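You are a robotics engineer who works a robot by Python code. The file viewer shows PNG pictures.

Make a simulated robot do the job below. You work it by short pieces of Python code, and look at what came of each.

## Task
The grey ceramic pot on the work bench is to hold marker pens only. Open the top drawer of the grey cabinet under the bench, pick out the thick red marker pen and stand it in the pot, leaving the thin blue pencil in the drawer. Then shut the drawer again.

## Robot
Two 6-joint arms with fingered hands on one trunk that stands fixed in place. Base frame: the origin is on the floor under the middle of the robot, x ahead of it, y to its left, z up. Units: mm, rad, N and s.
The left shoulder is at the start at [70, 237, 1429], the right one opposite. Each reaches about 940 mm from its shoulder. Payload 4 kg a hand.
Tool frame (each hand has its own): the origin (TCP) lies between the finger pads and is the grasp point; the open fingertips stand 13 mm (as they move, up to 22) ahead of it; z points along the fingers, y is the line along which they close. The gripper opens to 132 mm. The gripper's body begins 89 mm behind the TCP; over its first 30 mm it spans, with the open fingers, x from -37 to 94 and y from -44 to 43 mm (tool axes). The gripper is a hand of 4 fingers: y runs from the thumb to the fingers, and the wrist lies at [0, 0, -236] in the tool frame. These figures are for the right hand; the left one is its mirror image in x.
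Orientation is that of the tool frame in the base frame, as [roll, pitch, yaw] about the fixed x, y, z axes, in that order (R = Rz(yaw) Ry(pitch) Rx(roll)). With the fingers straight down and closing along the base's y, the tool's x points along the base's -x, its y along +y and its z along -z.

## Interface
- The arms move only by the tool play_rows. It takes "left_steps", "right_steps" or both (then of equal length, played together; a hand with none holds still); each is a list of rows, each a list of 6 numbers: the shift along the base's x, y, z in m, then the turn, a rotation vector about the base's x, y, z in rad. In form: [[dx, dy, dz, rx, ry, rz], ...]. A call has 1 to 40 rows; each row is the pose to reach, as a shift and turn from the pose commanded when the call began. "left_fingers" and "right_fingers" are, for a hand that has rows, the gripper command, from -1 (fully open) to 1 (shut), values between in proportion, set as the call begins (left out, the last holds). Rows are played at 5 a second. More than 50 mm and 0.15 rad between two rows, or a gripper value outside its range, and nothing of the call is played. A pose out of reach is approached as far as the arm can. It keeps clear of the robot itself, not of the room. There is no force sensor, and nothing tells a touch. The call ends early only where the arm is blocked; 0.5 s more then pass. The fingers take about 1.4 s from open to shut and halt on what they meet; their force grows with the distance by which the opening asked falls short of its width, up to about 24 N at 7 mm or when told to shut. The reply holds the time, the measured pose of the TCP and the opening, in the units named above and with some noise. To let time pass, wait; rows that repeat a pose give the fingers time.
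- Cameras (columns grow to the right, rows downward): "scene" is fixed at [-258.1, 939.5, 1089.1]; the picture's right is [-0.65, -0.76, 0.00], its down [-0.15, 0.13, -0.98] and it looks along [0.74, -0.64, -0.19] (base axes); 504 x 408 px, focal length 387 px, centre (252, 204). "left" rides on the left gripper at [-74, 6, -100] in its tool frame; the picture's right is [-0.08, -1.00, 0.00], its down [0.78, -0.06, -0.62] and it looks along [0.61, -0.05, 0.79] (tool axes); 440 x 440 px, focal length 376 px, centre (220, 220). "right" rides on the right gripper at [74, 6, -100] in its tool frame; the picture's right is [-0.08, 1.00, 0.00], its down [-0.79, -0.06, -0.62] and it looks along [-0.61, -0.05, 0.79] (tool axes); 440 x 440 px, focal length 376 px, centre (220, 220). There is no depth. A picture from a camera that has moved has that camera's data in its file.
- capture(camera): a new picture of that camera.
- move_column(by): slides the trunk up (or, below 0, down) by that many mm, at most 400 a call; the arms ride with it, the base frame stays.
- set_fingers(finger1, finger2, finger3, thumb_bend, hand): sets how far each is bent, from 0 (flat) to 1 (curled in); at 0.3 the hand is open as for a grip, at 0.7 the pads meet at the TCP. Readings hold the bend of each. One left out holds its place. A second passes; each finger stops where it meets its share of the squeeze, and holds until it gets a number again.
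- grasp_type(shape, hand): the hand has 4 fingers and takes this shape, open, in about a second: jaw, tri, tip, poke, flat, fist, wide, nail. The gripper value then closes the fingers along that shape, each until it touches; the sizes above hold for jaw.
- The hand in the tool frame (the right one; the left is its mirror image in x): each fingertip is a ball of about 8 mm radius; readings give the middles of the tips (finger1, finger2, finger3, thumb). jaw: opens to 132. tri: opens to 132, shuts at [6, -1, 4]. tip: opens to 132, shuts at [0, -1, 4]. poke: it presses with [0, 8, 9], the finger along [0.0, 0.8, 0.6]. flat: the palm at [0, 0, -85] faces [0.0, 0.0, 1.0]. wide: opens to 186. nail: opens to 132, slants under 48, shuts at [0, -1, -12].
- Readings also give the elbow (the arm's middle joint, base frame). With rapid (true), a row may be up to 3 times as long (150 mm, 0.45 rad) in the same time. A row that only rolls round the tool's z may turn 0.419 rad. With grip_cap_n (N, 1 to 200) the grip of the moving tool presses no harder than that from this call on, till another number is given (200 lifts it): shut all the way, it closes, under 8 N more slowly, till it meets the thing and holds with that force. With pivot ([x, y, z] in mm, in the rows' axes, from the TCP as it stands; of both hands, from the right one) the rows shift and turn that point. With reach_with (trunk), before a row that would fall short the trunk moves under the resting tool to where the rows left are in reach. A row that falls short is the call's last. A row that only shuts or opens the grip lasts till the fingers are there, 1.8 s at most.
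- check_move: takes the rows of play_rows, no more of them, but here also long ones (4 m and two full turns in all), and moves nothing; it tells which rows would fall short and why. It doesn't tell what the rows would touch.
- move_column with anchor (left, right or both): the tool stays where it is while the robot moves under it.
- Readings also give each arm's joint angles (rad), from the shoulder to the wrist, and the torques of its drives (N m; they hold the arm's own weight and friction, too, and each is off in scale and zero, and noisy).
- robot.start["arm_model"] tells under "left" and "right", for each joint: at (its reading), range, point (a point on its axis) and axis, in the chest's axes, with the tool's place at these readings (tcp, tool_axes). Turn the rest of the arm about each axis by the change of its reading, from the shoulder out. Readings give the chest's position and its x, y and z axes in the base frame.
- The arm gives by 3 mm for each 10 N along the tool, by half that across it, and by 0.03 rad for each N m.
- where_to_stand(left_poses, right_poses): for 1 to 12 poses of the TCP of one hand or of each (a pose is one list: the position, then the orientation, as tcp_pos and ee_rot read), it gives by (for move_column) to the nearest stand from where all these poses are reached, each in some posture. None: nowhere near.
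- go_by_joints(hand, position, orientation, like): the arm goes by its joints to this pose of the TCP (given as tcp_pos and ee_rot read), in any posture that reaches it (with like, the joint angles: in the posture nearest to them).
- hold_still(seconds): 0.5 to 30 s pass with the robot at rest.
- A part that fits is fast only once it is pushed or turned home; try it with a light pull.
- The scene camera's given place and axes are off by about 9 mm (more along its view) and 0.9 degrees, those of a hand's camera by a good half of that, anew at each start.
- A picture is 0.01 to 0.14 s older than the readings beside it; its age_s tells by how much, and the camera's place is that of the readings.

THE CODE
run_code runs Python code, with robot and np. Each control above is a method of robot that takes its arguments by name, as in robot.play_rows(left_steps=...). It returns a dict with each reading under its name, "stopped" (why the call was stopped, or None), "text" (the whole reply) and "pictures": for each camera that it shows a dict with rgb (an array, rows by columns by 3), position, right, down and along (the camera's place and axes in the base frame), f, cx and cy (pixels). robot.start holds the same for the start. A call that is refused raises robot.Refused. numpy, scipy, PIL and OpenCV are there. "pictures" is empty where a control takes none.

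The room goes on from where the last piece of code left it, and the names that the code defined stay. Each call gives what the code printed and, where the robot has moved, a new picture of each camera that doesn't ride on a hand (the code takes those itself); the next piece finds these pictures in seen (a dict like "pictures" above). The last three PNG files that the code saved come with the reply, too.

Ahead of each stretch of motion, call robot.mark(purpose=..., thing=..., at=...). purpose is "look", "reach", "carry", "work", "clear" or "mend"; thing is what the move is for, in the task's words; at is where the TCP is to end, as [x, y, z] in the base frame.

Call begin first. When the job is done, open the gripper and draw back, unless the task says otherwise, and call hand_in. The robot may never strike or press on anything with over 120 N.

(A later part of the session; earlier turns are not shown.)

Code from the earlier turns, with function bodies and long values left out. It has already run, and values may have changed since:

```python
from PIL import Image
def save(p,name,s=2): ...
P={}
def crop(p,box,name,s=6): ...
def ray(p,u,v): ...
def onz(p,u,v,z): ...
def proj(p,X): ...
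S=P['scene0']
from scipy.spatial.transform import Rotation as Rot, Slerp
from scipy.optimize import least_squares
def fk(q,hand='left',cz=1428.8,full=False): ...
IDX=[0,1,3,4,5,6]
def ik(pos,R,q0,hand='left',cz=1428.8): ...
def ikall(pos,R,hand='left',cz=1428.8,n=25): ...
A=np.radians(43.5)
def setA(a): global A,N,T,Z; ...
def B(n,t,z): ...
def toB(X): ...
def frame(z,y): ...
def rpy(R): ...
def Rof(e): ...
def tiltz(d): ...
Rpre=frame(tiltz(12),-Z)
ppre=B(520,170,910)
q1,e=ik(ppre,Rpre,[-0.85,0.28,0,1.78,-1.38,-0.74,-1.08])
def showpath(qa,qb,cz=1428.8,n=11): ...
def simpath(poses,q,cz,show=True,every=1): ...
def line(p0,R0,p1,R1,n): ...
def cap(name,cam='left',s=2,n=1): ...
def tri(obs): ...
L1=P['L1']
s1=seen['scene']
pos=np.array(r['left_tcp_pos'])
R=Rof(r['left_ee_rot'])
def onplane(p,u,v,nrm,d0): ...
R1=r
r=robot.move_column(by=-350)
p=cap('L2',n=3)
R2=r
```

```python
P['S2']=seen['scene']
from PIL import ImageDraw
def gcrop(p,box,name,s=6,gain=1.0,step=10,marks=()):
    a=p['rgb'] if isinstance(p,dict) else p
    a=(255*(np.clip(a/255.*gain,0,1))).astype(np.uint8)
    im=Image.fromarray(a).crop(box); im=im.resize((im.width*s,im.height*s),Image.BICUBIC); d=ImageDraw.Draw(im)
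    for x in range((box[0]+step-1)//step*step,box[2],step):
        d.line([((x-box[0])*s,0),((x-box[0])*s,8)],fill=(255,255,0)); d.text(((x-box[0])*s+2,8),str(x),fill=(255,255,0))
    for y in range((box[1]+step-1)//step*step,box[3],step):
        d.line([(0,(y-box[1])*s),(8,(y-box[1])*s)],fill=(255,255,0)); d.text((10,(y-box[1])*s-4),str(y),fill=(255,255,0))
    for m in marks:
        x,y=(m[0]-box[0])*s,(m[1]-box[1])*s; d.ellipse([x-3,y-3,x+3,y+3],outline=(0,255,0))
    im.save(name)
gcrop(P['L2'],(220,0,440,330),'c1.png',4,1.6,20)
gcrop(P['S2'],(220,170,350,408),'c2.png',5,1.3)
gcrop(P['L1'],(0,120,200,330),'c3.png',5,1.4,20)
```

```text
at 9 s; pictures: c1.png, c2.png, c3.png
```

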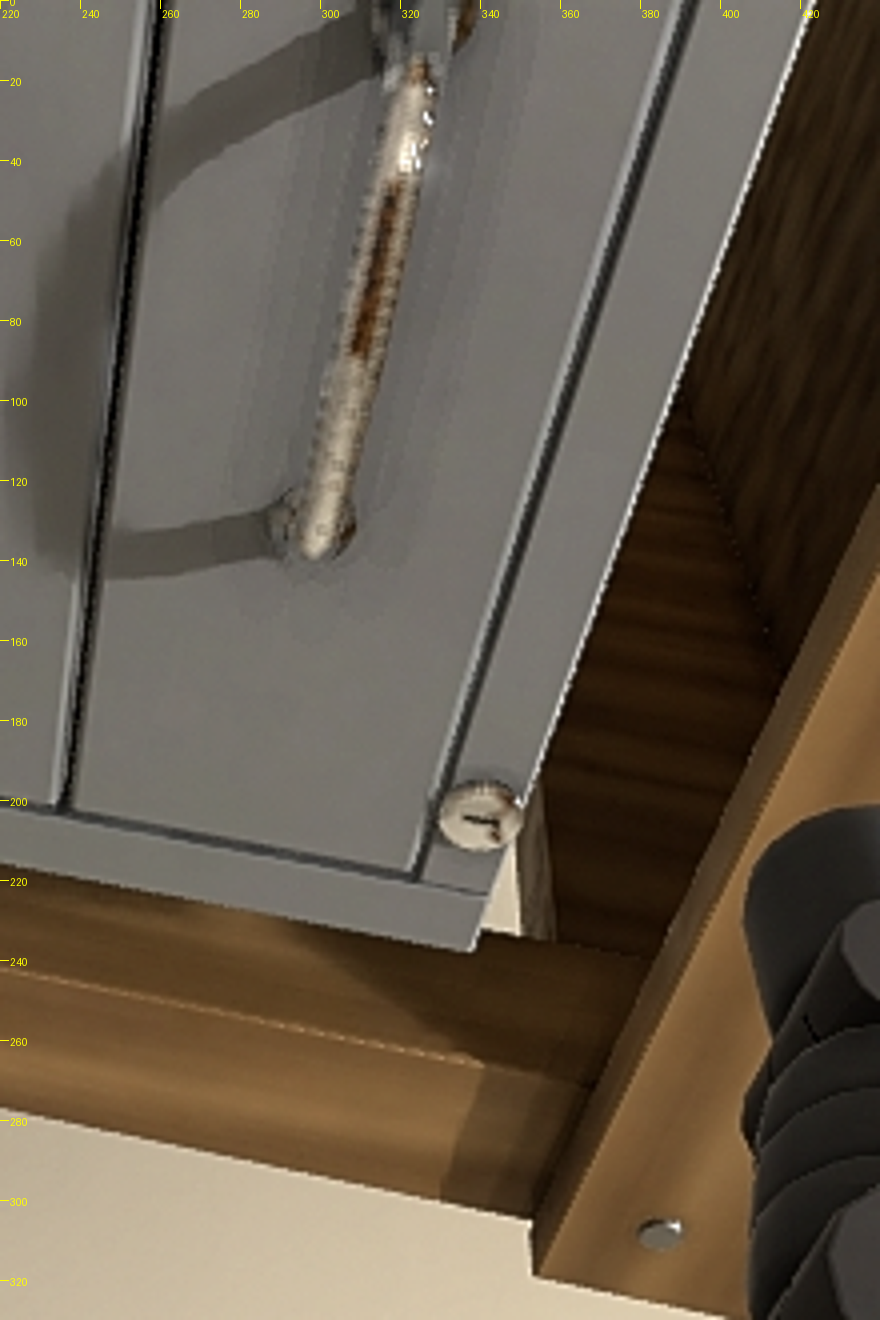

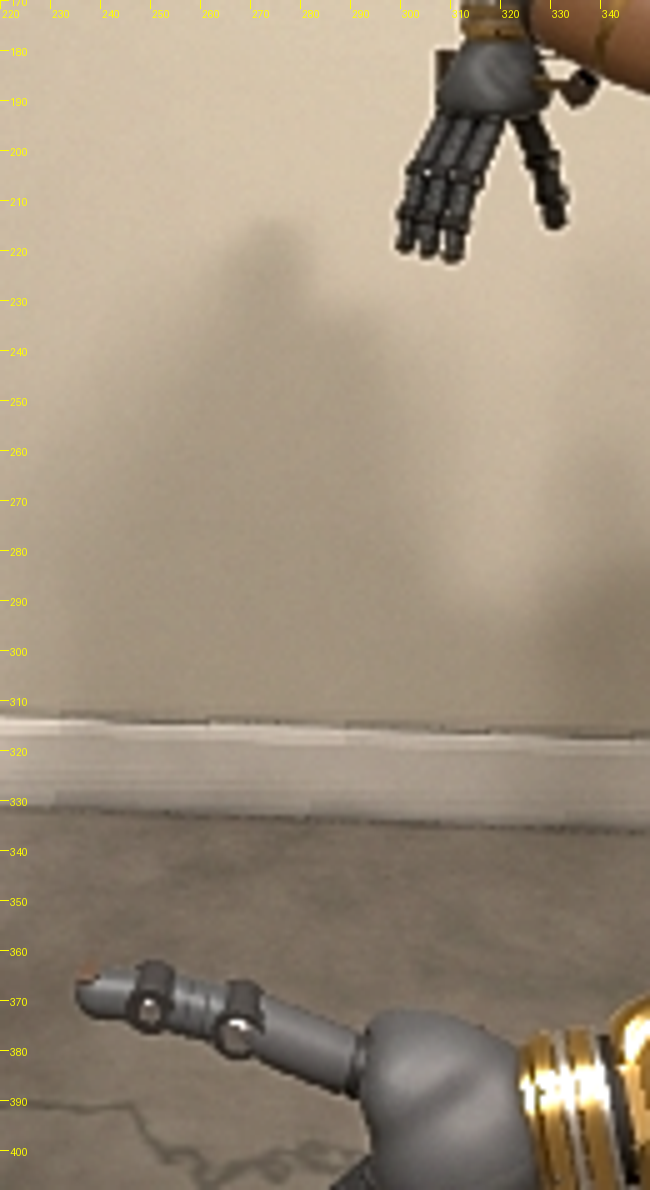

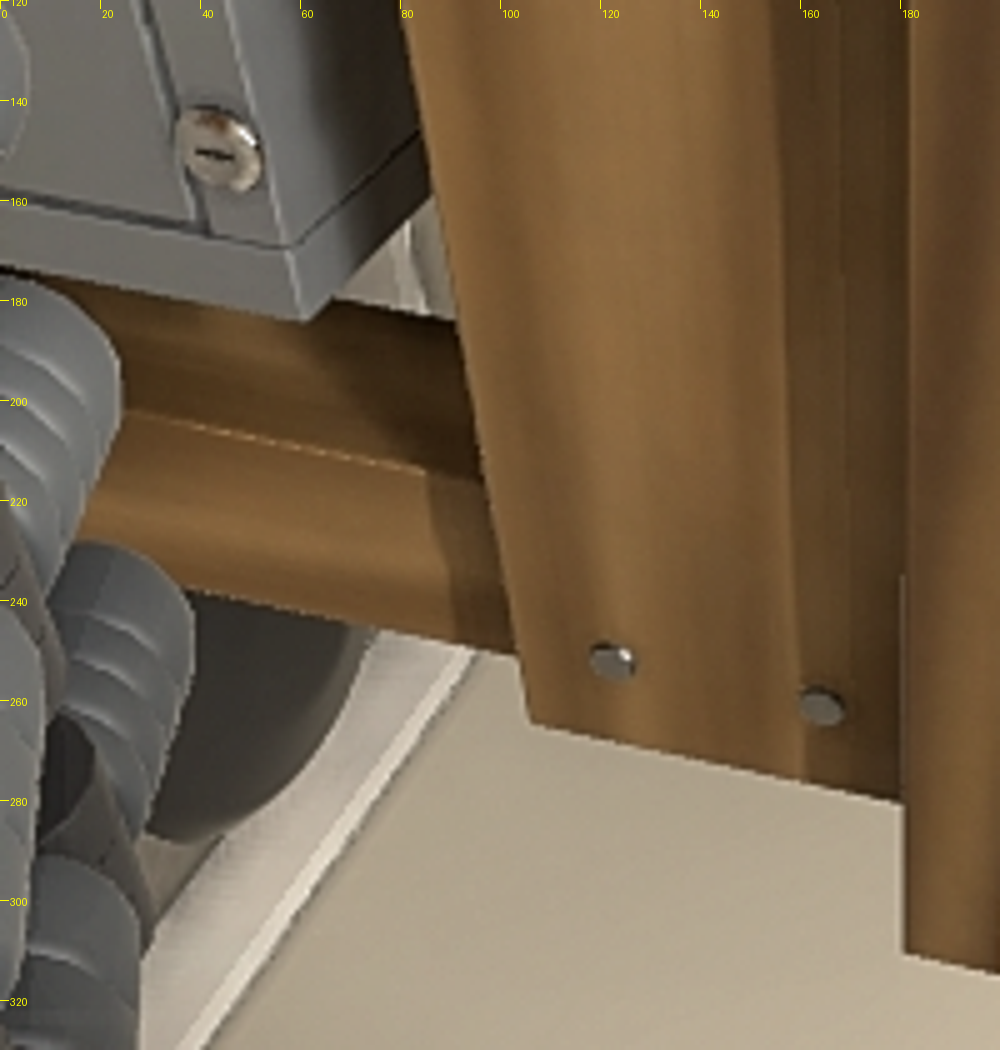

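```python
def tip(r,hand,i): return np.array(r[hand+'_tcp_pos'])+Rof(r[hand+'_ee_rot'])@np.array(r[hand+'_fingertips'][i])
P['S']=S
R0_=robot.start
known=[('S',tip(R1,'left',3),(237.9,187.9)),('S',tip(R2,'left',3),(239,369.3)),
 ('S',tip(R2,'right',2),(301,218.5)),('S',tip(R2,'right',1),(305.6,219.5)),('S',tip(R2,'right',0),(310.7,220.5)),('S',tip(R2,'right',3),(331,213.5)),
 ('S',tip(R0_,'left',3),(268.5,49)),('S',tip(R0_,'right',3),(334,124.5)),('S',tip(R1,'left',0),(220+237/7,170+722/7))]
OBS={'lock':{'S':(148.3,317.6),'L1':(42.8,150.6),'L2':(340.3,205)},
'cabc':{'S':(153.6,305.6),'L1':(61,184),'L2':(338,237.5)},
'gapTR':{'S':(150.9,318.9),'L1':(40.3,166),'L2':(324,219.5)},
'screw2':{'S':(167.8,262.5),'L1':(122.5,252.3),'L2':(385,308.3)},
'screw1':{'S':(166.6,240.8),'L1':(164.3,261.2)},
'apron':{'S':(172,268.4),'L1':(106,264.5),'L2':(353.5,319)},
'corner':{'S':(182.6,214.2),'L1':(200.5,314.5)},
'cornerlo':{'S':(182.8,223.5),'L1':(181,310.5)},
'pottop':{'S':(120.6,182.4),'L1':(288,224.7)},
'hR':{'S':(136.5,361),'L2':(298,131)},
'hL':{'S':(115,394),'L2':(326,2)},
'h2R':{'S':(139.5,401),'L2':(198.5,114.5)},
}
# line constraints: (point name, direction 't' or 'n', picture, pixel)
LINES=[('gapTR','t','L2',(393,0)),('cabc','t','L2',(423,3)),('cabc','t','S',(40+315/7,280+820/7)),('corner','t','S',(0,358)),('corner','t','L1',(218,0)),('gapTR','t','L1',(28.5,120)),('cornerlo','t','L1',(181.5,0)),('apron','t','L1',(58.5,0))]
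def adj(p,d):
    M=np.c_[p['right'],p['down'],p['along']]; M2=M@Rot.from_rotvec(d[3:6]).as_matrix()
    q=dict(p); q['position']=p['position']+M@d[:3]; q['right'],q['down'],q['along']=M2.T; return q
def bundle(verbose=True):
    names=list(OBS); hp=sorted({k for o in OBS.values() for k in o if k[0]=='L'})
    X0=[tri([(P[k],*uv) for k,uv in OBS[n].items()])[0] for n in names]
    def cams(x):
        C={'S':adj(S,x[0:6])}
        for i,k in enumerate(hp): C[k]=adj(adj(P[k],x[6:12]),x[13+6*i:19+6*i])
        return C
    o=13+6*len(hp)
    def f(x):
        C=cams(x); a=x[12]; X=dict(zip(names,x[o:].reshape(-1,3)))
        res=[x[0:3]/[6,6,10],x[3:6]/.011,x[6:9]/3.5,x[9:12]/.006]
        for i in range(len(hp)): res+= [x[13+6*i:16+6*i]/.5,x[16+6*i:19+6*i]/.0015]
        for k,Xk,uv in known: res.append((proj(C[k],Xk)-uv)/1.0)
        for n in names:
            for k,uv in OBS[n].items(): res.append((proj(C[k],X[n])-uv)/.7)
        for n,dn,k,uv in LINES:
            D={'t':np.array([-np.sin(a),np.cos(a),0]),'n':np.array([np.cos(a),np.sin(a),0]),'z':Z}[dn]
            nn=np.cross(X[n]-C[k]['position'],D); nn/=np.linalg.norm(nn); res.append([ray(C[k],*uv)@nn*C[k]['f']/.8])
        return np.concatenate(res)
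    x0=np.r_[np.zeros(12),A,np.zeros(6*len(hp)),np.ravel(X0)]
    s=least_squares(f,x0,x_scale='jac',loss='soft_l1'); x=s.x
    setA(x[12]); X=dict(zip(names,x[o:].reshape(-1,3))); C=cams(x)
    if verbose:
        print('cost',s.cost,'A',np.degrees(A),'scene',x[:3],np.degrees(x[3:6]),'hand',x[6:9],np.degrees(x[9:12]))
        for n in names: print(n,toB(X[n]).round(1),{k:(proj(C[k],X[n])-uv).round(1).tolist() for k,uv in OBS[n].items()})
        print([ (proj(C[k],Xk)-uv).round(1).tolist() for k,Xk,uv in known])
    return x,X,C
xb,XB,CB=bundle()
```

```text
cost 11.03415233974728 A 44.91065231694835 scene [17.06  7.65 28.88] [ 0.78 -0.36 -0.16] hand [-0.33 -3.7   0.97] [ 0.02 -0.06  0.03]
lock [774.1   1.4 649.1] {'S': [0.2, 1.0], 'L1': [0.3, 0.1], 'L2': [0.0, -0.0]}
cabc [777.6 -46.2 659.5] {'S': [-0.0, -0.1], 'L1': [-0.3, -0.1], 'L2': [0.2, 0.2]}
gapTR [776.8 -23.4 637.6] {'S': [0.2, -0.7], 'L1': [0.2, -0.1], 'L2': [-0.1, -0.2]}
screw2 [ 764.8 -133.1  739.7] {'S': [0.1, 0.2], 'L1': [0.2, -0.1], 'L2': [-0.0, 0.1]}
screw1 [ 766.8 -135.9  798.4] {'S': [0.0, 0.1], 'L1': [0.0, 0.0]}
apron [ 765.2 -166.2  710.8] {'S': [-0.3, 0.5], 'L1': [-0.0, 0.1], 'L2': [0.1, 0.1]}
corner [ 739.2 -196.4  858.4] {'S': [-0.3, -0.3], 'L1': [-0.1, 0.0]}
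cornerlo [ 738.7 -196.6  830.5] {'S': [-0.0, 0.3], 'L1': [-0.1, 0.1]}
pottop [ 873.3 -118.4  954.8] {'S': [0.1, -0.7], 'L1': [-0.3, -0.2]}
hR [777.2  75.7 588.6] {'S': [0.2, -0.5], 'L2': [-0.1, -0.2]}
hL [777.2 185.7 588.7] {'S': [0.0, -0.2], 'L2': [-0.1, -0.1]}
h2R [775.8  76.8 489.4] {'S': [-0.1, 0.5], 'L2': [0.1, 0.2]}
[[0.1, 0.1], [-0.0, -0.2], [0.1, -0.4], [0.0, -0.4], [-0.4, -0.4], [-0.3, 0.3], [-0.3, -0.1], [0.0, 0.5], [0.3, 1.0]]
at 9 s; pictures: none, as the robot has not moved
```

```python
SC=CB['S']
for uv in [(600,792),(660,777),(700,745),(730,700),(760,650),(775,600),(765,577),(720,567)]:
    print(toB(onz(SC,40+uv[0]/7,280+uv[1]/7,588.6)).round(1))
C2=CB['L2']
for uv in [(236.5,203),(258.5,0),(324,219.5),(393,0),(152,186),(72.5,172)]:
    print(uv,toB(onplane(C2,*uv,N,777)).round(1))
for uv in [(40+320/7,280+820/7),(40+268/7,280+880/7),(40+330/7,280+890/7)]:
    print(toB(onplane(SC,*uv,N,777)).round(1))
# bar thickness
print(np.linalg.norm(onplane(C2,306.5,72,N,740)-onplane(C2,321,75,N,740)))
# pot
for uv in [(106.3,183.2),(135,182.4)]: print(toB(onz(SC,*uv,954.8)))
for uv in [(292.5,202.5),(284,247)]: print(toB(onplane(CB['L1'],*uv,CB['L1']['along'],XB['pottop']@CB['L1']['along'])))
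```

```text
[757.8 181.9 588.6]
[743.9 174.5 588.6]
[738.  160.4 588.6]
[736.7 140.2 588.6]
[736.2 116.6 588.6]
[740.2  91.9 588.6]
[747.4  80.5 588.6]
[763.1  76.5 588.6]
(236.5, 203) [777.  -23.4 537.7]
(258.5, 0) [777.  181.6 535.6]
(324, 219.5) [777.  -23.8 637.9]
(393, 0) [777.  192.  637.7]
(152, 186) [777.  -21.5 435.4]
(72.5, 172) [777.  -22.5 333.6]
[777.  286.3 657.1]
[777.  309.  659.1]
[777.  284.7 637.6]
11.499286370502794
[896.21 -86.89 954.8 ]
[ 832.55 -108.54  954.8 ]
[894.79 -92.59 955.63]
[ 851.72 -144.58  955.68]
at 9 s; pictures: none, as the robot has not moved
```

```python
from scipy.interpolate import CubicSpline, PchipInterpolator
CMD=[ppre+[0,0,-350],Rpre.copy()]
def plan(wps,v=30,w=0.11,start=None,minrows=2):
    """wps: list of (pos,R); smooth path through them, eased; v mm/row peak, w rad/row peak"""
    p0,R0=start or CMD
    ps=np.array([p0]+[np.array(x[0],float) for x in wps]); Rs=Rot.from_matrix([R0]+[x[1] for x in wps])
    seg=[max(np.linalg.norm(ps[i+1]-ps[i])/v,(Rs[i+1]*Rs[i].inv()).magnitude()/w,1e-3) for i in range(len(ps)-1)]
    u=np.r_[0,np.cumsum(seg)]
    fp=PchipInterpolator(u,ps) if len(ps)>2 else (lambda s: ps[0]+(ps[1]-ps[0])*s/u[-1])
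    sl=Slerp(u,Rs)
    n=max(minrows,int(np.ceil(u[-1]+2)))
    k=np.arange(n)+.5; vel=np.minimum(1,np.minimum(k,n-k)/2.0); s=np.cumsum(vel)/vel.sum()*u[-1]; s[-1]=u[-1]
    return [(np.array(fp(x)),sl(min(x,u[-1])).as_matrix()) for x in s]
def rows_of(poses):
    return [list((p-CMD[0])/1000)+list(Rot.from_matrix(R@CMD[1].T).as_rotvec()) for p,R in poses]
def brief(r):
    p=np.array(r['left_tcp_pos']); R=Rof(r['left_ee_rot'])
    print('t',r['time'],'stopped',r['stopped'],'tcpB',toB(p).round(1),'errB',toB(p-CMD[0]).round(1),'roterr',Rot.from_matrix(R@CMD[1].T).as_rotvec().round(3).tolist(),'gap',r['left_finger_gap'])
    print(' q',r['left_joint angles'],'tau',r['left_joint torques'],'chest',r['chest position'][2],'bend',r['left_bend'],'tips',r['left_fingertips'])
def play(poses,**kw):
    global last
    r=robot.play_rows(left_steps=rows_of(poses),**kw); CMD[0],CMD[1]=poses[-1][0].copy(),poses[-1][1].copy(); last=r; brief(r)
    if r['stopped']: print(r['text'])
    return r
Rh=frame(tiltz(6),-Z)
qn=np.array(R2['left_joint angles'])
simpath(line(B(745,131,588),Rh,B(450,131,588),Rh,6),qn,1080)
ps=plan([(B(695,131,593),Rh)],v=35)
print(robot.check_move(left_steps=rows_of(ps))['text'])
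robot.mark(purpose='reach',thing='handle of the top drawer',at=B(745,131,588).round().tolist())
r=play(ps,left_fingers=0.1)
p=cap('L3',n=3); R3=r
```

```text
0 [696. 131. 588.] [-0.52  0.51  1.62 -1.37 -0.85 -1.03] dq 0.34 e 0.000 elb [249. 332. 793.] wr [461. 131. 613.]
1 [647. 131. 588.] [-0.61  0.44  1.71 -1.44 -0.89 -1.03] dq 0.09 e 0.000 elb [212. 340. 797.] wr [412. 131. 613.]
2 [598. 131. 588.] [-0.7   0.36  1.78 -1.54 -0.91 -1.01] dq 0.10 e 0.000 elb [170. 342. 802.] wr [362. 131. 613.]
3 [548. 131. 588.] [-0.77  0.26  1.83 -1.66 -0.91 -0.98] dq 0.12 e 0.000 elb [125. 339. 811.] wr [313. 131. 613.]
4 [499. 131. 588.] [-0.85  0.15  1.85 -1.81 -0.9  -0.92] dq 0.15 e 0.000 elb [ 79. 329. 823.] wr [264. 131. 613.]
5 [450. 131. 588.] [-0.92  0.03  1.86 -1.98 -0.9  -0.83] dq 0.17 e 0.000 elb [ 34. 314. 840.] wr [215. 131. 613.]
every row is in reach
left fingertips at the last pose, as now bent (base frame): [[381.0, 598.0, 519.0], [398.0, 582.0, 519.0], [414.0, 565.0, 519.0], [408.0, 592.0, 668.0]]
t 11.5 stopped None tcpB [695.3 132.2 592. ] errB [ 0.3  1.2 -1. ] roterr [-0.002, 0.005, 0.003] gap 59.3
 q [-0.531, 0.52, 0.0, 1.642, -1.347, -0.864, -1.044] tau [2.07, 10.48, 0.16, 6.3, -0.57, -0.4, -0.06] chest 1080.0 bend [0.52, 0.52, 0.52, 0.52] tips [[-23.5, 37.6, 4.9], [-0.4, 37.9, 4.6], [23.0, 37.2, 5.4], [0.4, -40.6, 3.6]]
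at 11 s; pictures: scene, L3.png
```

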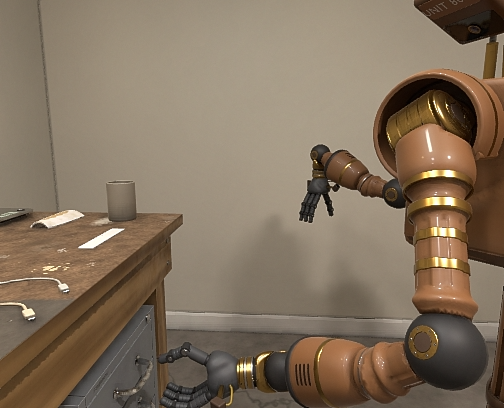

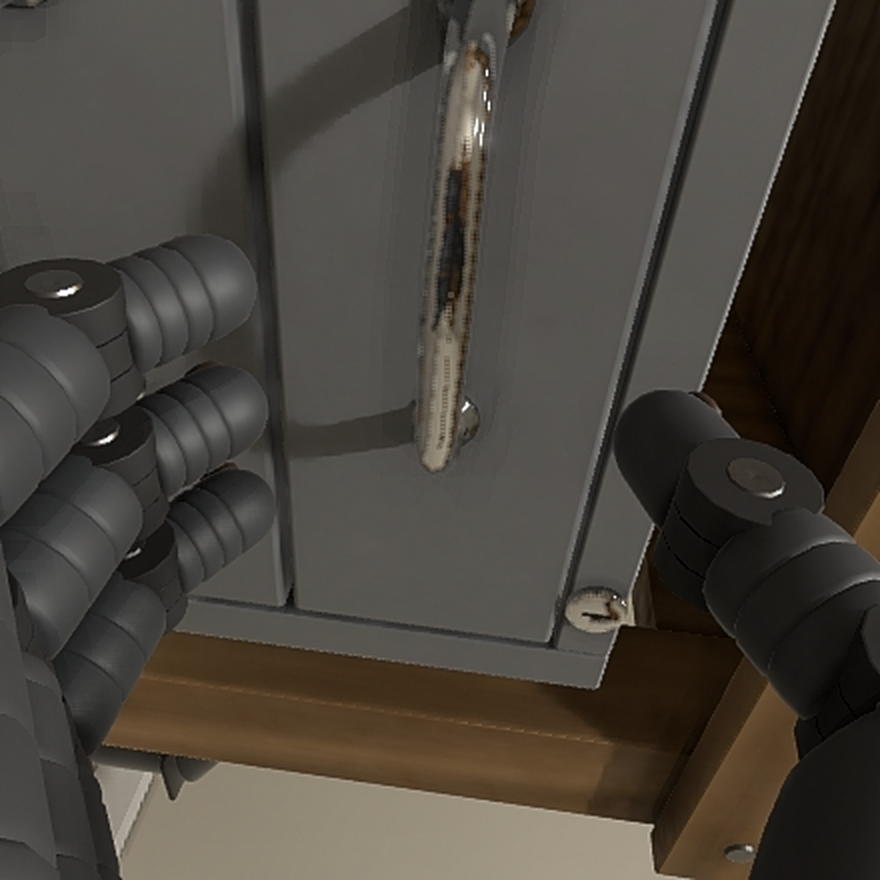

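```python
C3=adj(P['L3'],xb[6:12])
for n in ('lock','cabc','gapTR','screw2','apron','hR','hL'): print(n,proj(C3,XB[n]).round(1))
gcrop(P['L3'],(200,180,440,440),'c1.png',4,1.6,20)
print(proj(C3,B(737,131,588.6)))
```

```text
lock [298.3 308.8]
cabc [299.1 345.8]
gapTR [276.2 325.1]
screw2 [370.1 427.3]
apron [328.3 438. ]
hR [221.4 210.7]
hL [241.8  -2.3]
[221.37 161.  ]
at 11 s; pictures: c1.png
```

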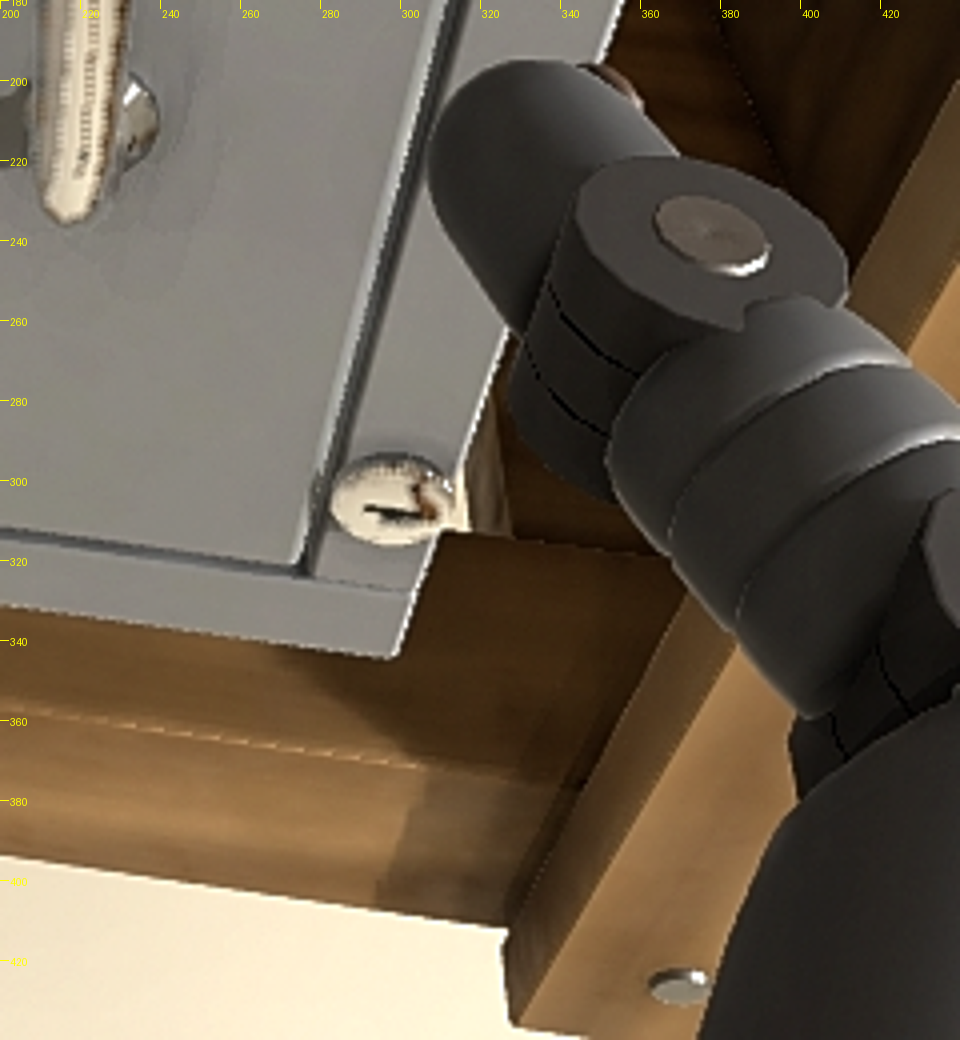

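```python
for n,uv in dict(lock=(298,308),cabc=(299.3,344.5),gapTR=(276.5,323.5),screw2=(370,426.5),apron=(327.5,436.5)).items(): OBS[n]['L3']=uv
xb,XB,CB=bundle()
Rh=frame(tiltz(6),-Z)
hc=(toB(XB['hR'])+toB(XB['hL']))/2; print(hc)
G=B(hc[0]-40+7,hc[1]-0.5,hc[2]-0.5)
robot.mark(purpose='reach',thing='handle of the top drawer',at=G.round().tolist())
r=play(plan([(G,Rh)],v=20))
r=play([(G,Rh)],left_fingers=1)
p=cap('L4')
```

```text
cost 11.815138113594479 A 44.95884390659136 scene [17.27  7.81 28.64] [ 0.79 -0.37 -0.14] hand [-0.43 -3.12  0.63] [ 0.07 -0.03  0.05]
lock [774.1   0.6 649.1] {'S': [0.3, 1.0], 'L1': [0.2, 0.2], 'L2': [-0.1, 0.1], 'L3': [0.1, -0.2]}
cabc [777.8 -46.8 659.7] {'S': [-0.1, -0.1], 'L1': [-0.2, -0.2], 'L2': [0.3, 0.1], 'L3': [-0.1, 0.1]}
gapTR [777.1 -23.9 637.8] {'S': [0.2, -0.8], 'L1': [0.3, -0.2], 'L2': [0.0, -0.4], 'L3': [-0.2, 0.2]}
screw2 [ 764.7 -133.8  739.8] {'S': [0.2, 0.2], 'L1': [0.1, -0.0], 'L2': [0.0, 0.2], 'L3': [0.0, -0.1]}
screw1 [ 766.9 -136.7  798.6] {'S': [0.0, 0.0], 'L1': [0.0, 0.0]}
apron [ 765.8 -167.5  710.7] {'S': [-0.4, 0.5], 'L1': [0.0, 0.1], 'L2': [-0.2, -0.0], 'L3': [0.2, 0.1]}
corner [ 739.3 -197.4  858.6] {'S': [-0.4, -0.4], 'L1': [-0.1, 0.0]}
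cornerlo [ 738.7 -197.4  830.7] {'S': [-0.0, 0.2], 'L1': [-0.1, 0.0]}
pottop [ 873.3 -119.1  955.2] {'S': [0.1, -0.8], 'L1': [-0.3, -0.2]}
hR [777.4  75.1 588.7] {'S': [0.2, -0.5], 'L2': [-0.1, -0.2]}
hL [777.5 185.2 588.8] {'S': [0.0, -0.2], 'L2': [-0.1, -0.1]}
h2R [776.1  76.2 489.3] {'S': [-0.1, 0.6], 'L2': [0.2, 0.2]}
[[0.1, 0.1], [0.1, -0.2], [0.2, -0.3], [0.1, -0.4], [-0.4, -0.4], [-0.2, 0.3], [-0.3, -0.0], [0.0, 0.5], [0.3, 0.9]]
[777.46 130.12 588.76]
t 12.8 stopped None tcpB [744.8 130.9 588.3] errB [0.4 1.2 0. ] roterr [-0.002, 0.005, 0.002] gap 59.2
 q [-0.417, 0.557, 0.0, 1.515, -1.325, -0.799, -1.023] tau [3.94, 12.85, 0.33, 5.98, -0.51, -0.38, -0.06] chest 1080.0 bend [0.52, 0.52, 0.52, 0.52] tips [[-23.5, 37.6, 4.9], [-0.4, 37.9, 4.6], [23.0, 37.2, 5.4], [0.0, -38.8, 2.1]]
t 15.8 stopped None tcpB [747.3 130.5 588.4] errB [2.9 0.9 0.1] roterr [-0.001, 0.004, 0.001] gap 1.6
 q [-0.414, 0.56, 0.0, 1.515, -1.319, -0.799, -1.026] tau [1.5, 9.77, 0.32, 4.92, -0.08, 0.06, -0.02] chest 1080.1 bend [0.72, 0.72, 0.72, 0.71] tips [[-23.1, 3.6, 3.1], [0.0, 2.9, 2.8], [22.9, 4.1, 2.5], [0.7, -5.5, -0.2]]
at 16 s; pictures: scene, L4.png
```

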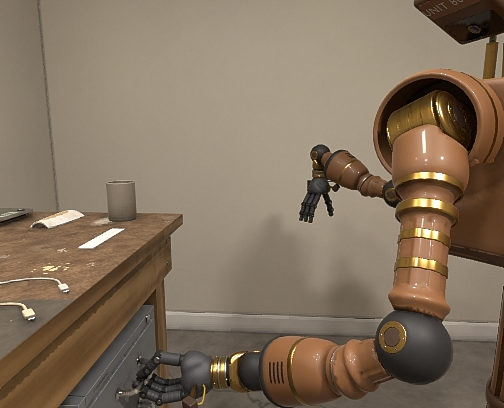

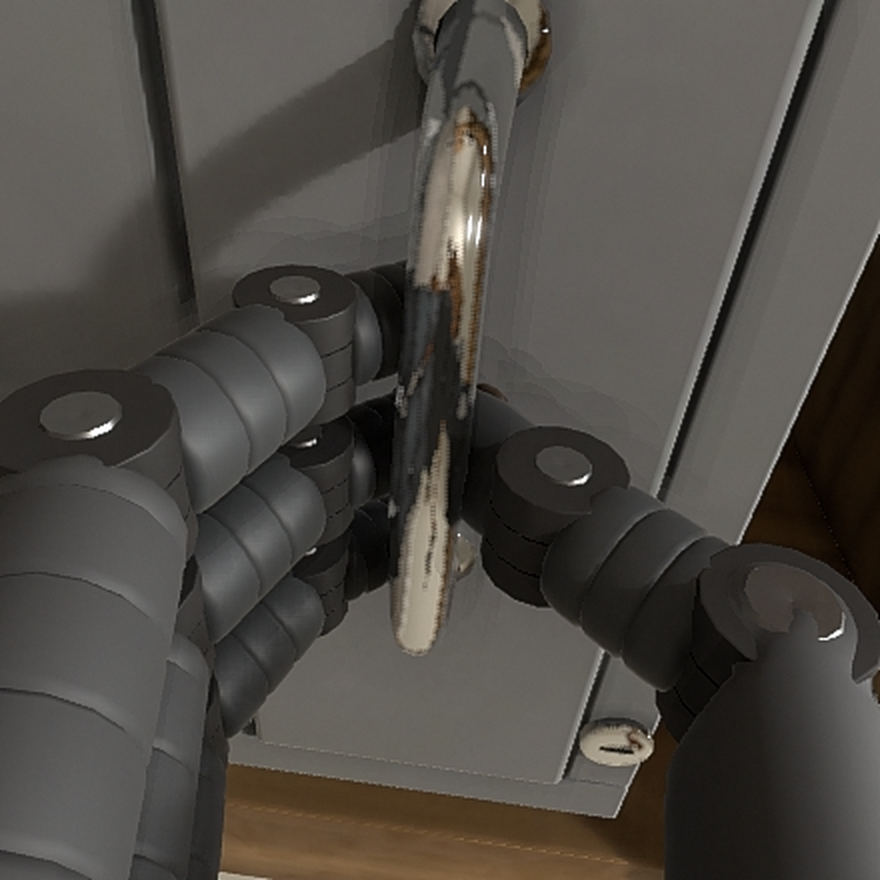

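```python
robot.mark(purpose='work',thing='top drawer',at=(G-200*N).round().tolist())
r=play([(G-4*N,Rh),(G-9*N,Rh),(G-15*N,Rh)])
lag=toB(np.array(r['left_tcp_pos'])-CMD[0])[0]
if lag<7 and r['left_finger_gap']<6 and not r['stopped']:
    r=play(plan([(G-190*N,Rh)],v=16))
p=cap('L5'); s=cap('S5','scene',n=3)
gcrop(s,(60,280,300,408),'c1.png',4,1.4,20)
```

```text
t 16.9 stopped None tcpB [731.7 129.7 587.7] errB [ 2.2  0.1 -0.6] roterr [-0.001, 0.002, 0.003] gap 0.0
 q [-0.445, 0.543, 0.0, 1.546, -1.333, -0.817, -1.028] tau [2.24, 10.27, 0.06, 5.02, -0.03, -0.07, -0.06] chest 1080.1 bend [0.75, 0.71, 0.75, 0.73] tips [[-22.9, -2.9, 1.1], [-0.2, 5.8, 4.1], [21.9, -2.7, 0.4], [0.4, -2.7, -1.8]]
t 20.0 stopped None tcpB [556.2 129.6 587.2] errB [ 1.7 -0.  -1.1] roterr [-0.001, 0.002, 0.003] gap 0.0
 q [-0.763, 0.272, 0.0, 1.826, -1.634, -0.909, -0.997] tau [-3.42, 5.43, 0.38, 6.48, -0.61, -0.3, 0.02] chest 1080.1 bend [0.75, 0.7, 0.75, 0.76] tips [[-22.6, -4.7, 1.2], [0.6, 7.0, 6.2], [23.5, -4.2, 2.9], [0.0, 1.0, -1.0]]
at 20 s; pictures: scene, L5.png, S5.png, c1.png
```

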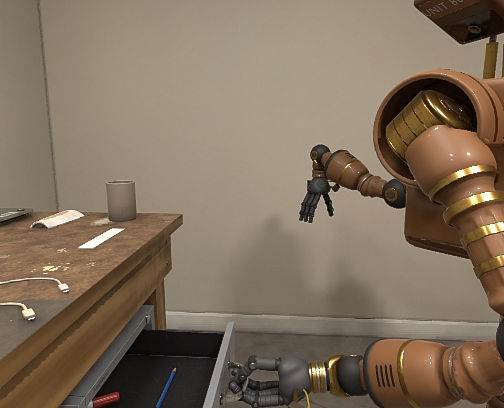

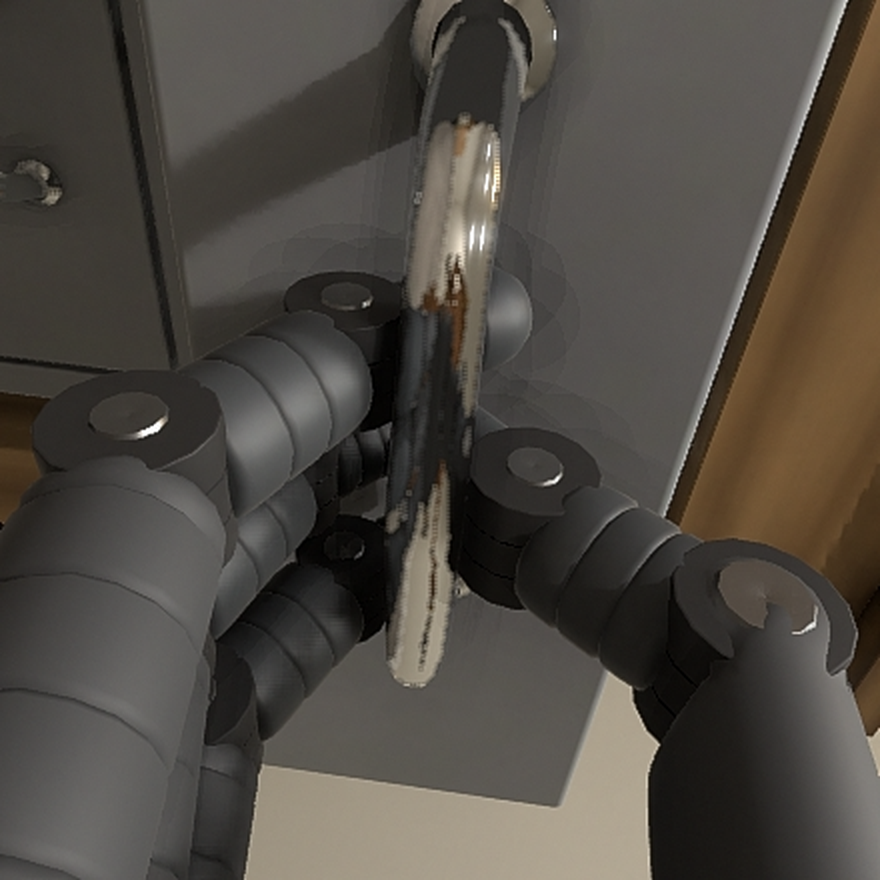

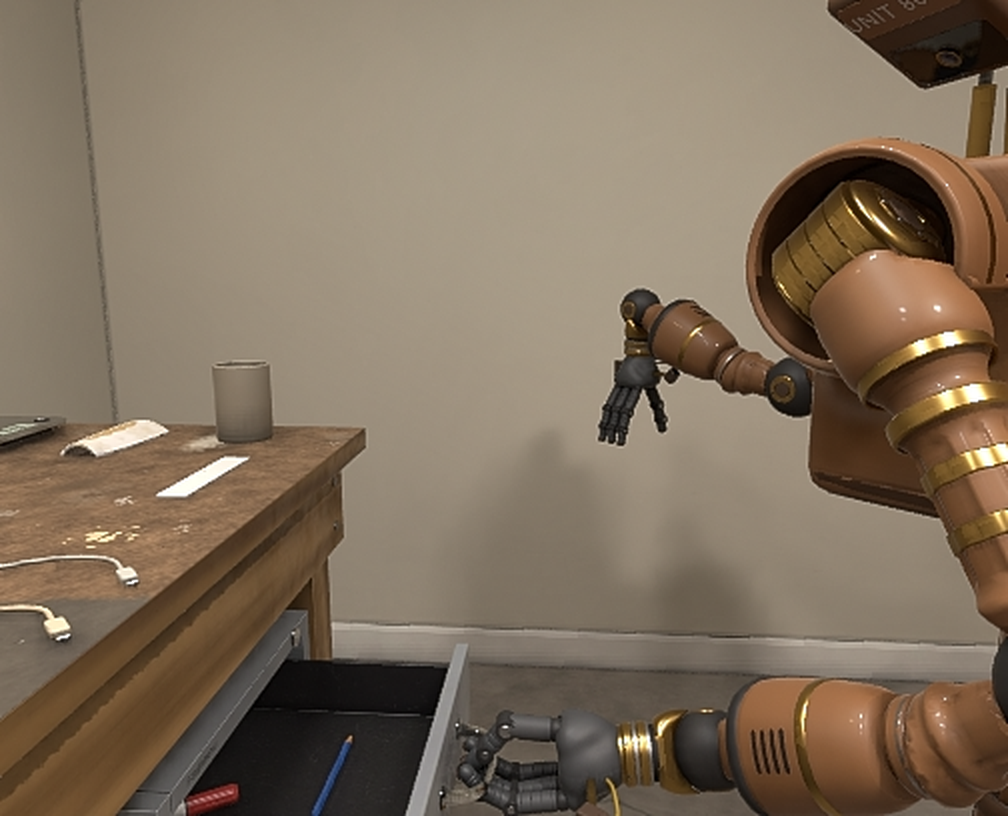

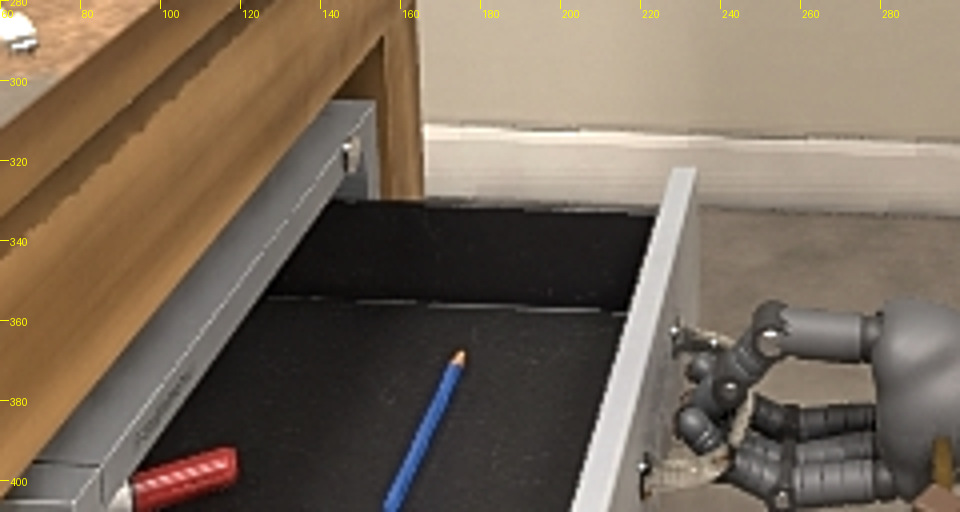

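```python
SC=CB['S']
for t0 in (-20,-12,-5):
    print(t0,[toB(onplane(SC,*uv,T,t0)).round() for uv in [(150,355),(205,357.5),(170,330.5),(215,333)]])
for uv in [(227.5,322),(234,322)]: print(toB(onz(SC,*uv,636)))
for z in (550,555,560):
    print(z,[toB(onz(SC,*uv,z)).round() for uv in [(119,395.5),(93.5,404),(175.5,367.5),(157.5,407)]])
simpath(line(B(555,130,588),Rh,B(355,130,588),Rh,8),np.array(last['left_joint angles']),1080)
print(robot.check_move(left_steps=rows_of(plan([(G-380*N,Rh)],v=20)))['text'])
```

```text
-20 [array([783., -20., 543.]), array([647., -20., 543.]), array([731., -20., 610.]), array([622., -20., 608.])]
-12 [array([780., -12., 548.]), array([645., -12., 548.]), array([728., -12., 614.]), array([620., -12., 613.])]
-5 [array([777.,  -5., 552.]), array([644.,  -5., 553.]), array([726.,  -5., 618.]), array([619.,  -5., 617.])]
[591.78 -23.55 636.  ]
[576.45 -24.83 636.  ]
550 [array([792., 139., 550.]), array([832., 167., 550.]), array([704.,  36., 550.]), array([703., 165., 550.])]
555 [array([789., 145., 555.]), array([828., 174., 555.]), array([701.,  43., 555.]), array([701., 172., 555.])]
560 [array([786., 152., 560.]), array([825., 180., 560.]), array([699.,  51., 560.]), array([699., 178., 560.])]
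0 [530. 130. 588.] [-0.8   0.22  1.84 -1.72 -0.91 -0.96] dq 0.08 e 0.000 elb [108. 335. 814.] wr [295. 130. 613.]
1 [505. 130. 588.] [-0.84  0.16  1.85 -1.79 -0.9  -0.93] dq 0.08 e 0.000 elb [ 84. 330. 821.] wr [270. 130. 613.]
2 [480. 130. 588.] [-0.88  0.1   1.86 -1.88 -0.9  -0.89] dq 0.08 e 0.000 elb [ 61. 323. 829.] wr [245. 130. 613.]
3 [455. 130. 588.] [-0.92  0.04  1.86 -1.97 -0.9  -0.84] dq 0.09 e 0.000 elb [ 38. 315. 837.] wr [220. 130. 613.]
4 [430. 130. 588.] [-0.95 -0.02  1.86 -2.06 -0.9  -0.79] dq 0.09 e 0.000 elb [ 16. 306. 847.] wr [195. 130. 613.]
5 [405. 130. 588.] [-0.99 -0.08  1.86 -2.15 -0.9  -0.73] dq 0.09 e 0.000 elb [ -4. 296. 858.] wr [170. 130. 613.]
6 [380. 130. 588.] [-1.02 -0.14  1.84 -2.25 -0.91 -0.66] dq 0.09 e 0.000 elb [-23. 285. 869.] wr [145. 130. 613.]
7 [355. 130. 588.] [-1.06 -0.2   1.83 -2.34 -0.93 -0.6 ] dq 0.09 e 0.000 elb [-40. 273. 881.] wr [120. 130. 613.]
every row is in reach
left fingertips at the last pose, as now bent (base frame): [[151.0, 367.0, 593.0], [170.0, 353.0, 581.0], [184.0, 335.0, 592.0], [166.0, 348.0, 588.0]]
at 20 s; pictures: scene
```

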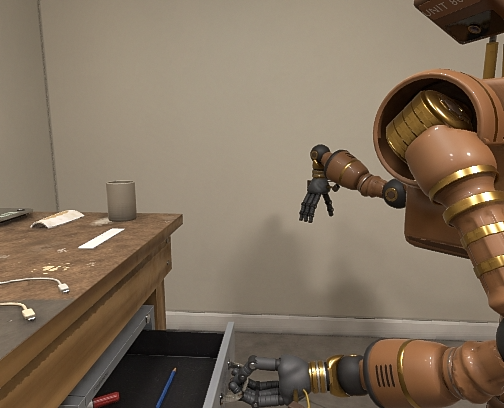

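```python
robot.mark(purpose='work',thing='top drawer',at=(G-345*N).round().tolist())
for d in (240,270,297,322,345):
    r=play(plan([(G-d*N,Rh)],v=16))
    lag=toB(np.array(r['left_tcp_pos'])-CMD[0])[0]
    if lag>4.5 or r['stopped'] or r['left_finger_gap']>3: break
print(d,lag)
p=cap('L6'); s=cap('S6','scene',n=3)
gcrop(s,(80,280,340,408),'c1.png',4,1.4,20)
```

```text
t 21.7 stopped None tcpB [504.5 127.6 589.1] errB [ 0.  -2.   0.8] roterr [-0.001, 0.002, 0.001] gap 0.0
 q [-0.841, 0.155, 0.0, 1.857, -1.789, -0.899, -0.937] tau [-5.62, 1.73, 0.21, 5.38, -0.32, 0.66, 0.01] chest 1080.1 bend [0.75, 0.7, 0.75, 0.75] tips [[-22.6, -4.2, 1.9], [0.6, 7.0, 6.2], [23.5, -4.2, 2.9], [-0.1, 0.9, -0.7]]
t 22.9 stopped None tcpB [474.1 128.6 590. ] errB [-0.4 -1.   1.7] roterr [-0.002, 0.004, 0.001] gap 0.0
 q [-0.888, 0.08, 0.0, 1.869, -1.89, -0.894, -0.888] tau [-6.57, 1.34, 0.14, 4.67, -0.28, 0.54, 0.03] chest 1080.1 bend [0.75, 0.7, 0.75, 0.76] tips [[-23.2, -4.1, 2.8], [0.0, 8.2, 5.9], [22.2, -4.5, 3.2], [-0.2, 1.7, -0.5]]
t 24.0 stopped None tcpB [448.8 128.4 589.4] errB [ 1.4 -1.2  1.1] roterr [-0.002, 0.002, 0.003] gap 0.0
 q [-0.93, 0.017, 0.0, 1.873, -1.984, -0.892, -0.836] tau [-7.93, 0.49, 0.32, 4.91, -0.16, -0.01, 0.04] chest 1080.1 bend [0.75, 0.69, 0.75, 0.76] tips [[-23.2, -4.1, 2.8], [-0.2, 7.9, 6.4], [22.2, -4.5, 3.2], [0.8, 1.8, -1.3]]
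t 25.1 stopped None tcpB [439.4 127.3 590. ] errB [17.  -2.3  1.7] roterr [0.002, -0.009, -0.002] gap 0.0
 q [-0.942, -0.009, 0.0, 1.868, -2.042, -0.899, -0.796] tau [-20.28, -8.78, 0.25, -0.67, -0.7, 1.05, 0.04] chest 1079.7 bend [0.74, 0.7, 0.73, 0.71] tips [[-23.5, -2.0, 3.8], [0.4, 6.8, 7.6], [23.2, -1.0, 5.4], [0.1, 0.3, 1.6]]
322 16.990136529272025
at 25 s; pictures: scene, L6.png, S6.png, c1.png
```

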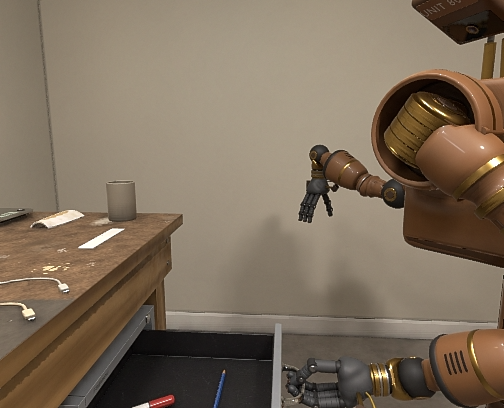

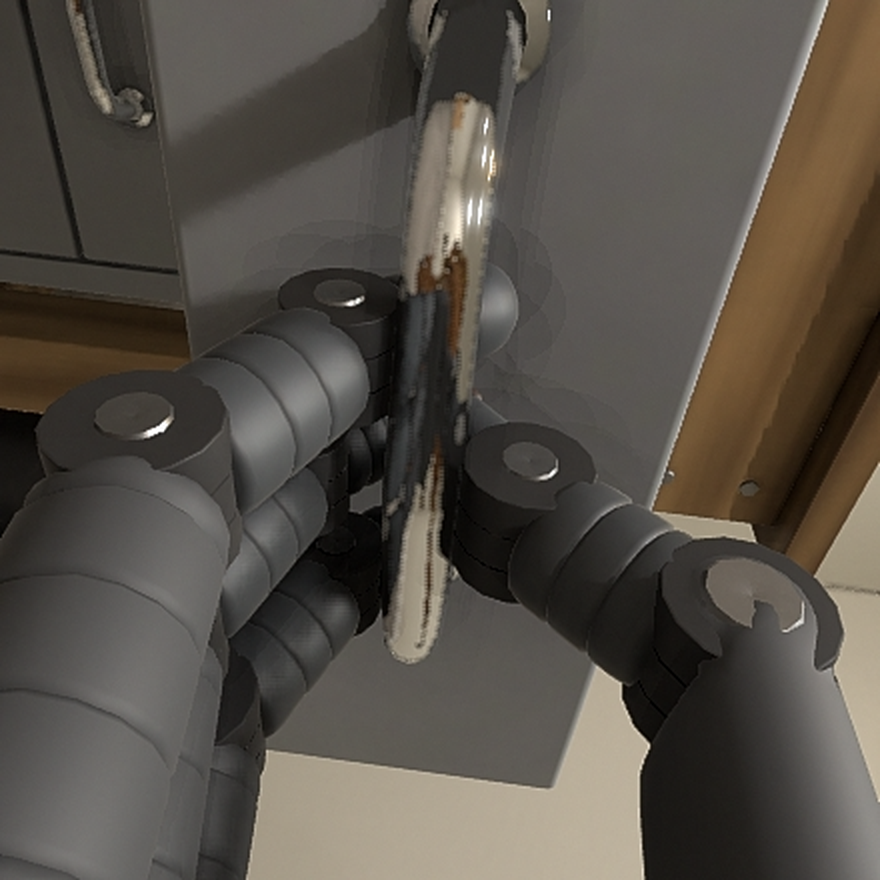

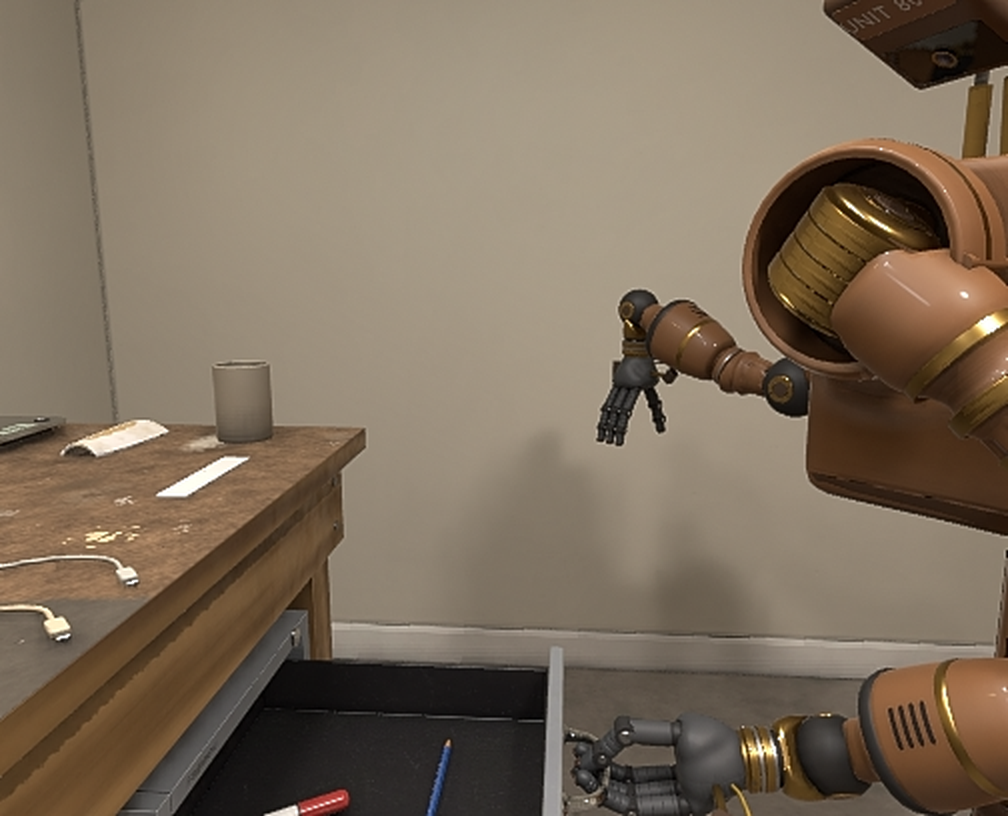

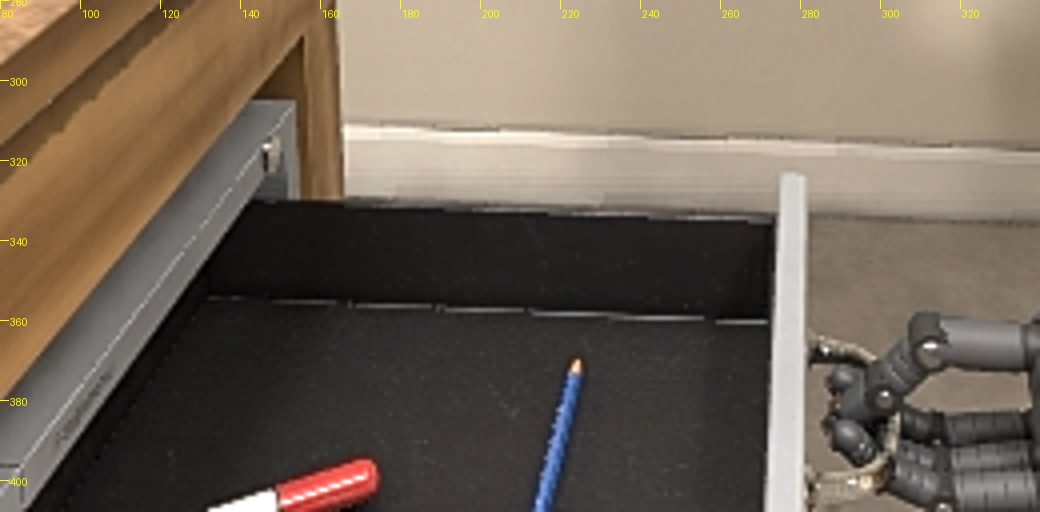

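```python
robot.mark(purpose='clear',thing='handle of the top drawer',at=B(398,129.6,590).round().tolist())
r=play([(G-312*N,Rh),(G-304*N,Rh)],left_fingers=0.15)
for uv in [(275,323.5),(281.5,323.5)]: print(toB(onz(SC,*uv,636)))
print(toB(onplane(SC,132,354,T,-12)))
for z in (555,560):
    print(z,[toB(onz(SC,*uv,z)).round() for uv in [(174.5,398.8),(149.5,406)]])
d=B(.8,.6,0)
def Rpick(d,tilt):
    z=-Z*np.cos(np.radians(tilt))+d*np.sin(np.radians(tilt)); return frame(z,np.cross(-Z,d))
def Rpot(yaw,tilt):
    h=B(np.cos(np.radians(yaw)),np.sin(np.radians(yaw)),0); z=h*np.cos(np.radians(tilt))-Z*np.sin(np.radians(tilt)); return frame(z,np.cross(Z,h))
def showsols(p,R,cz):
    for q in ikall(p,R,cz=cz,n=20):
        pts=fk(q,cz=cz,full=True)[2]; print('  ',q[IDX],'elb',toB(pts[3]).round(),'wr',toB(pts[5]).round())
print('pick'); showsols(B(700,160,560),Rpick(d,8),1080)
print('hover'); showsols(B(580,120,720),Rpick(d,15),1080)
for cz in (1080,1250):
  for yaw in (0,-25,-45):
    print('pot',cz,yaw); showsols(B(873,-119,1000),Rpot(yaw,0),cz)
```

```text
t 26.2 stopped None tcpB [440.6 127.7 587.8] errB [ 0.2 -2.  -0.5] roterr [-0.002, 0.002, 0.003] gap 28.8
 q [-0.937, -0.002, 0.0, 1.864, -2.021, -0.894, -0.81] tau [-6.43, 1.24, 0.11, 6.06, -0.54, -0.65, -0.01] chest 1079.7 bend [0.65, 0.61, 0.64, 0.6] tips [[-22.7, 16.7, 5.9], [0.1, 23.3, 5.9], [23.2, 18.7, 4.3], [-0.2, -24.7, 2.4]]
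[479.56 -25.53 636.  ]
[464.35 -26.8  636.  ]
[824.64 -12.   548.37]
555 [array([675., 146., 555.]), array([717., 170., 555.])]
560 [array([673., 152., 560.]), array([715., 176., 560.])]
pick
   [-0.27  1.05  1.57  0.91 -1.28 -0.11] elb [424. 350. 900.] wr [674. 140. 794.]
hover
pot 1080 0
   [ 0.49  0.42  1.78 -0.62 -1.06  2.34] elb [448.  92. 806.] wr [ 637. -119. 1000.]
   [ 0.49  0.42  1.78  2.52  1.06 -0.8 ] elb [448.  92. 806.] wr [ 637. -119. 1000.]
pot 1080 -25
   [ 0.3   0.83  1.86 -0.04 -0.74  2.38] elb [475. 233. 858.] wr [ 659.  -19. 1000.]
   [-0.69  2.31  1.86 -0.24 -1.03 -2.06] elb [ 529.  179. 1248.] wr [ 659.  -19. 1000.]
pot 1080 -45
   [ 0.19  1.09  1.73 -2.54  0.3  -1.07] elb [485. 299. 924.] wr [ 706.   48. 1000.]
   [ 0.19  1.09  1.73  0.6  -0.3   2.07] elb [485. 299. 924.] wr [ 706.   48. 1000.]
   [-0.59  2.05  1.73 -0.91 -0.68 -1.8 ] elb [ 525.  260. 1200.] wr [ 706.   48. 1000.]
pot 1250 0
   [ 0.29  0.33  1.55 -0.97 -0.82  2.76] elb [390. 110. 935.] wr [ 637. -119. 1000.]
   [ 0.29  0.33  1.55  2.17  0.82 -0.38] elb [390. 110. 935.] wr [ 637. -119. 1000.]
pot 1250 -25
   [ 0.13  0.62  1.63 -0.53 -0.42  2.7 ] elb [412. 217. 965.] wr [ 659.  -19. 1000.]
   [ 0.13  0.62  1.63  2.61  0.42 -0.44] elb [412. 217. 965.] wr [ 659.  -19. 1000.]
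pot 1250 -45
   [ 0.1   0.8   1.5  -1.56  0.07 -2.36] elb [ 437.  261. 1005.] wr [ 706.   48. 1000.]
   [ 0.1   0.8   1.5   1.58 -0.07  0.79] elb [ 437.  261. 1005.] wr [ 706.   48. 1000.]
at 26 s; pictures: scene
```

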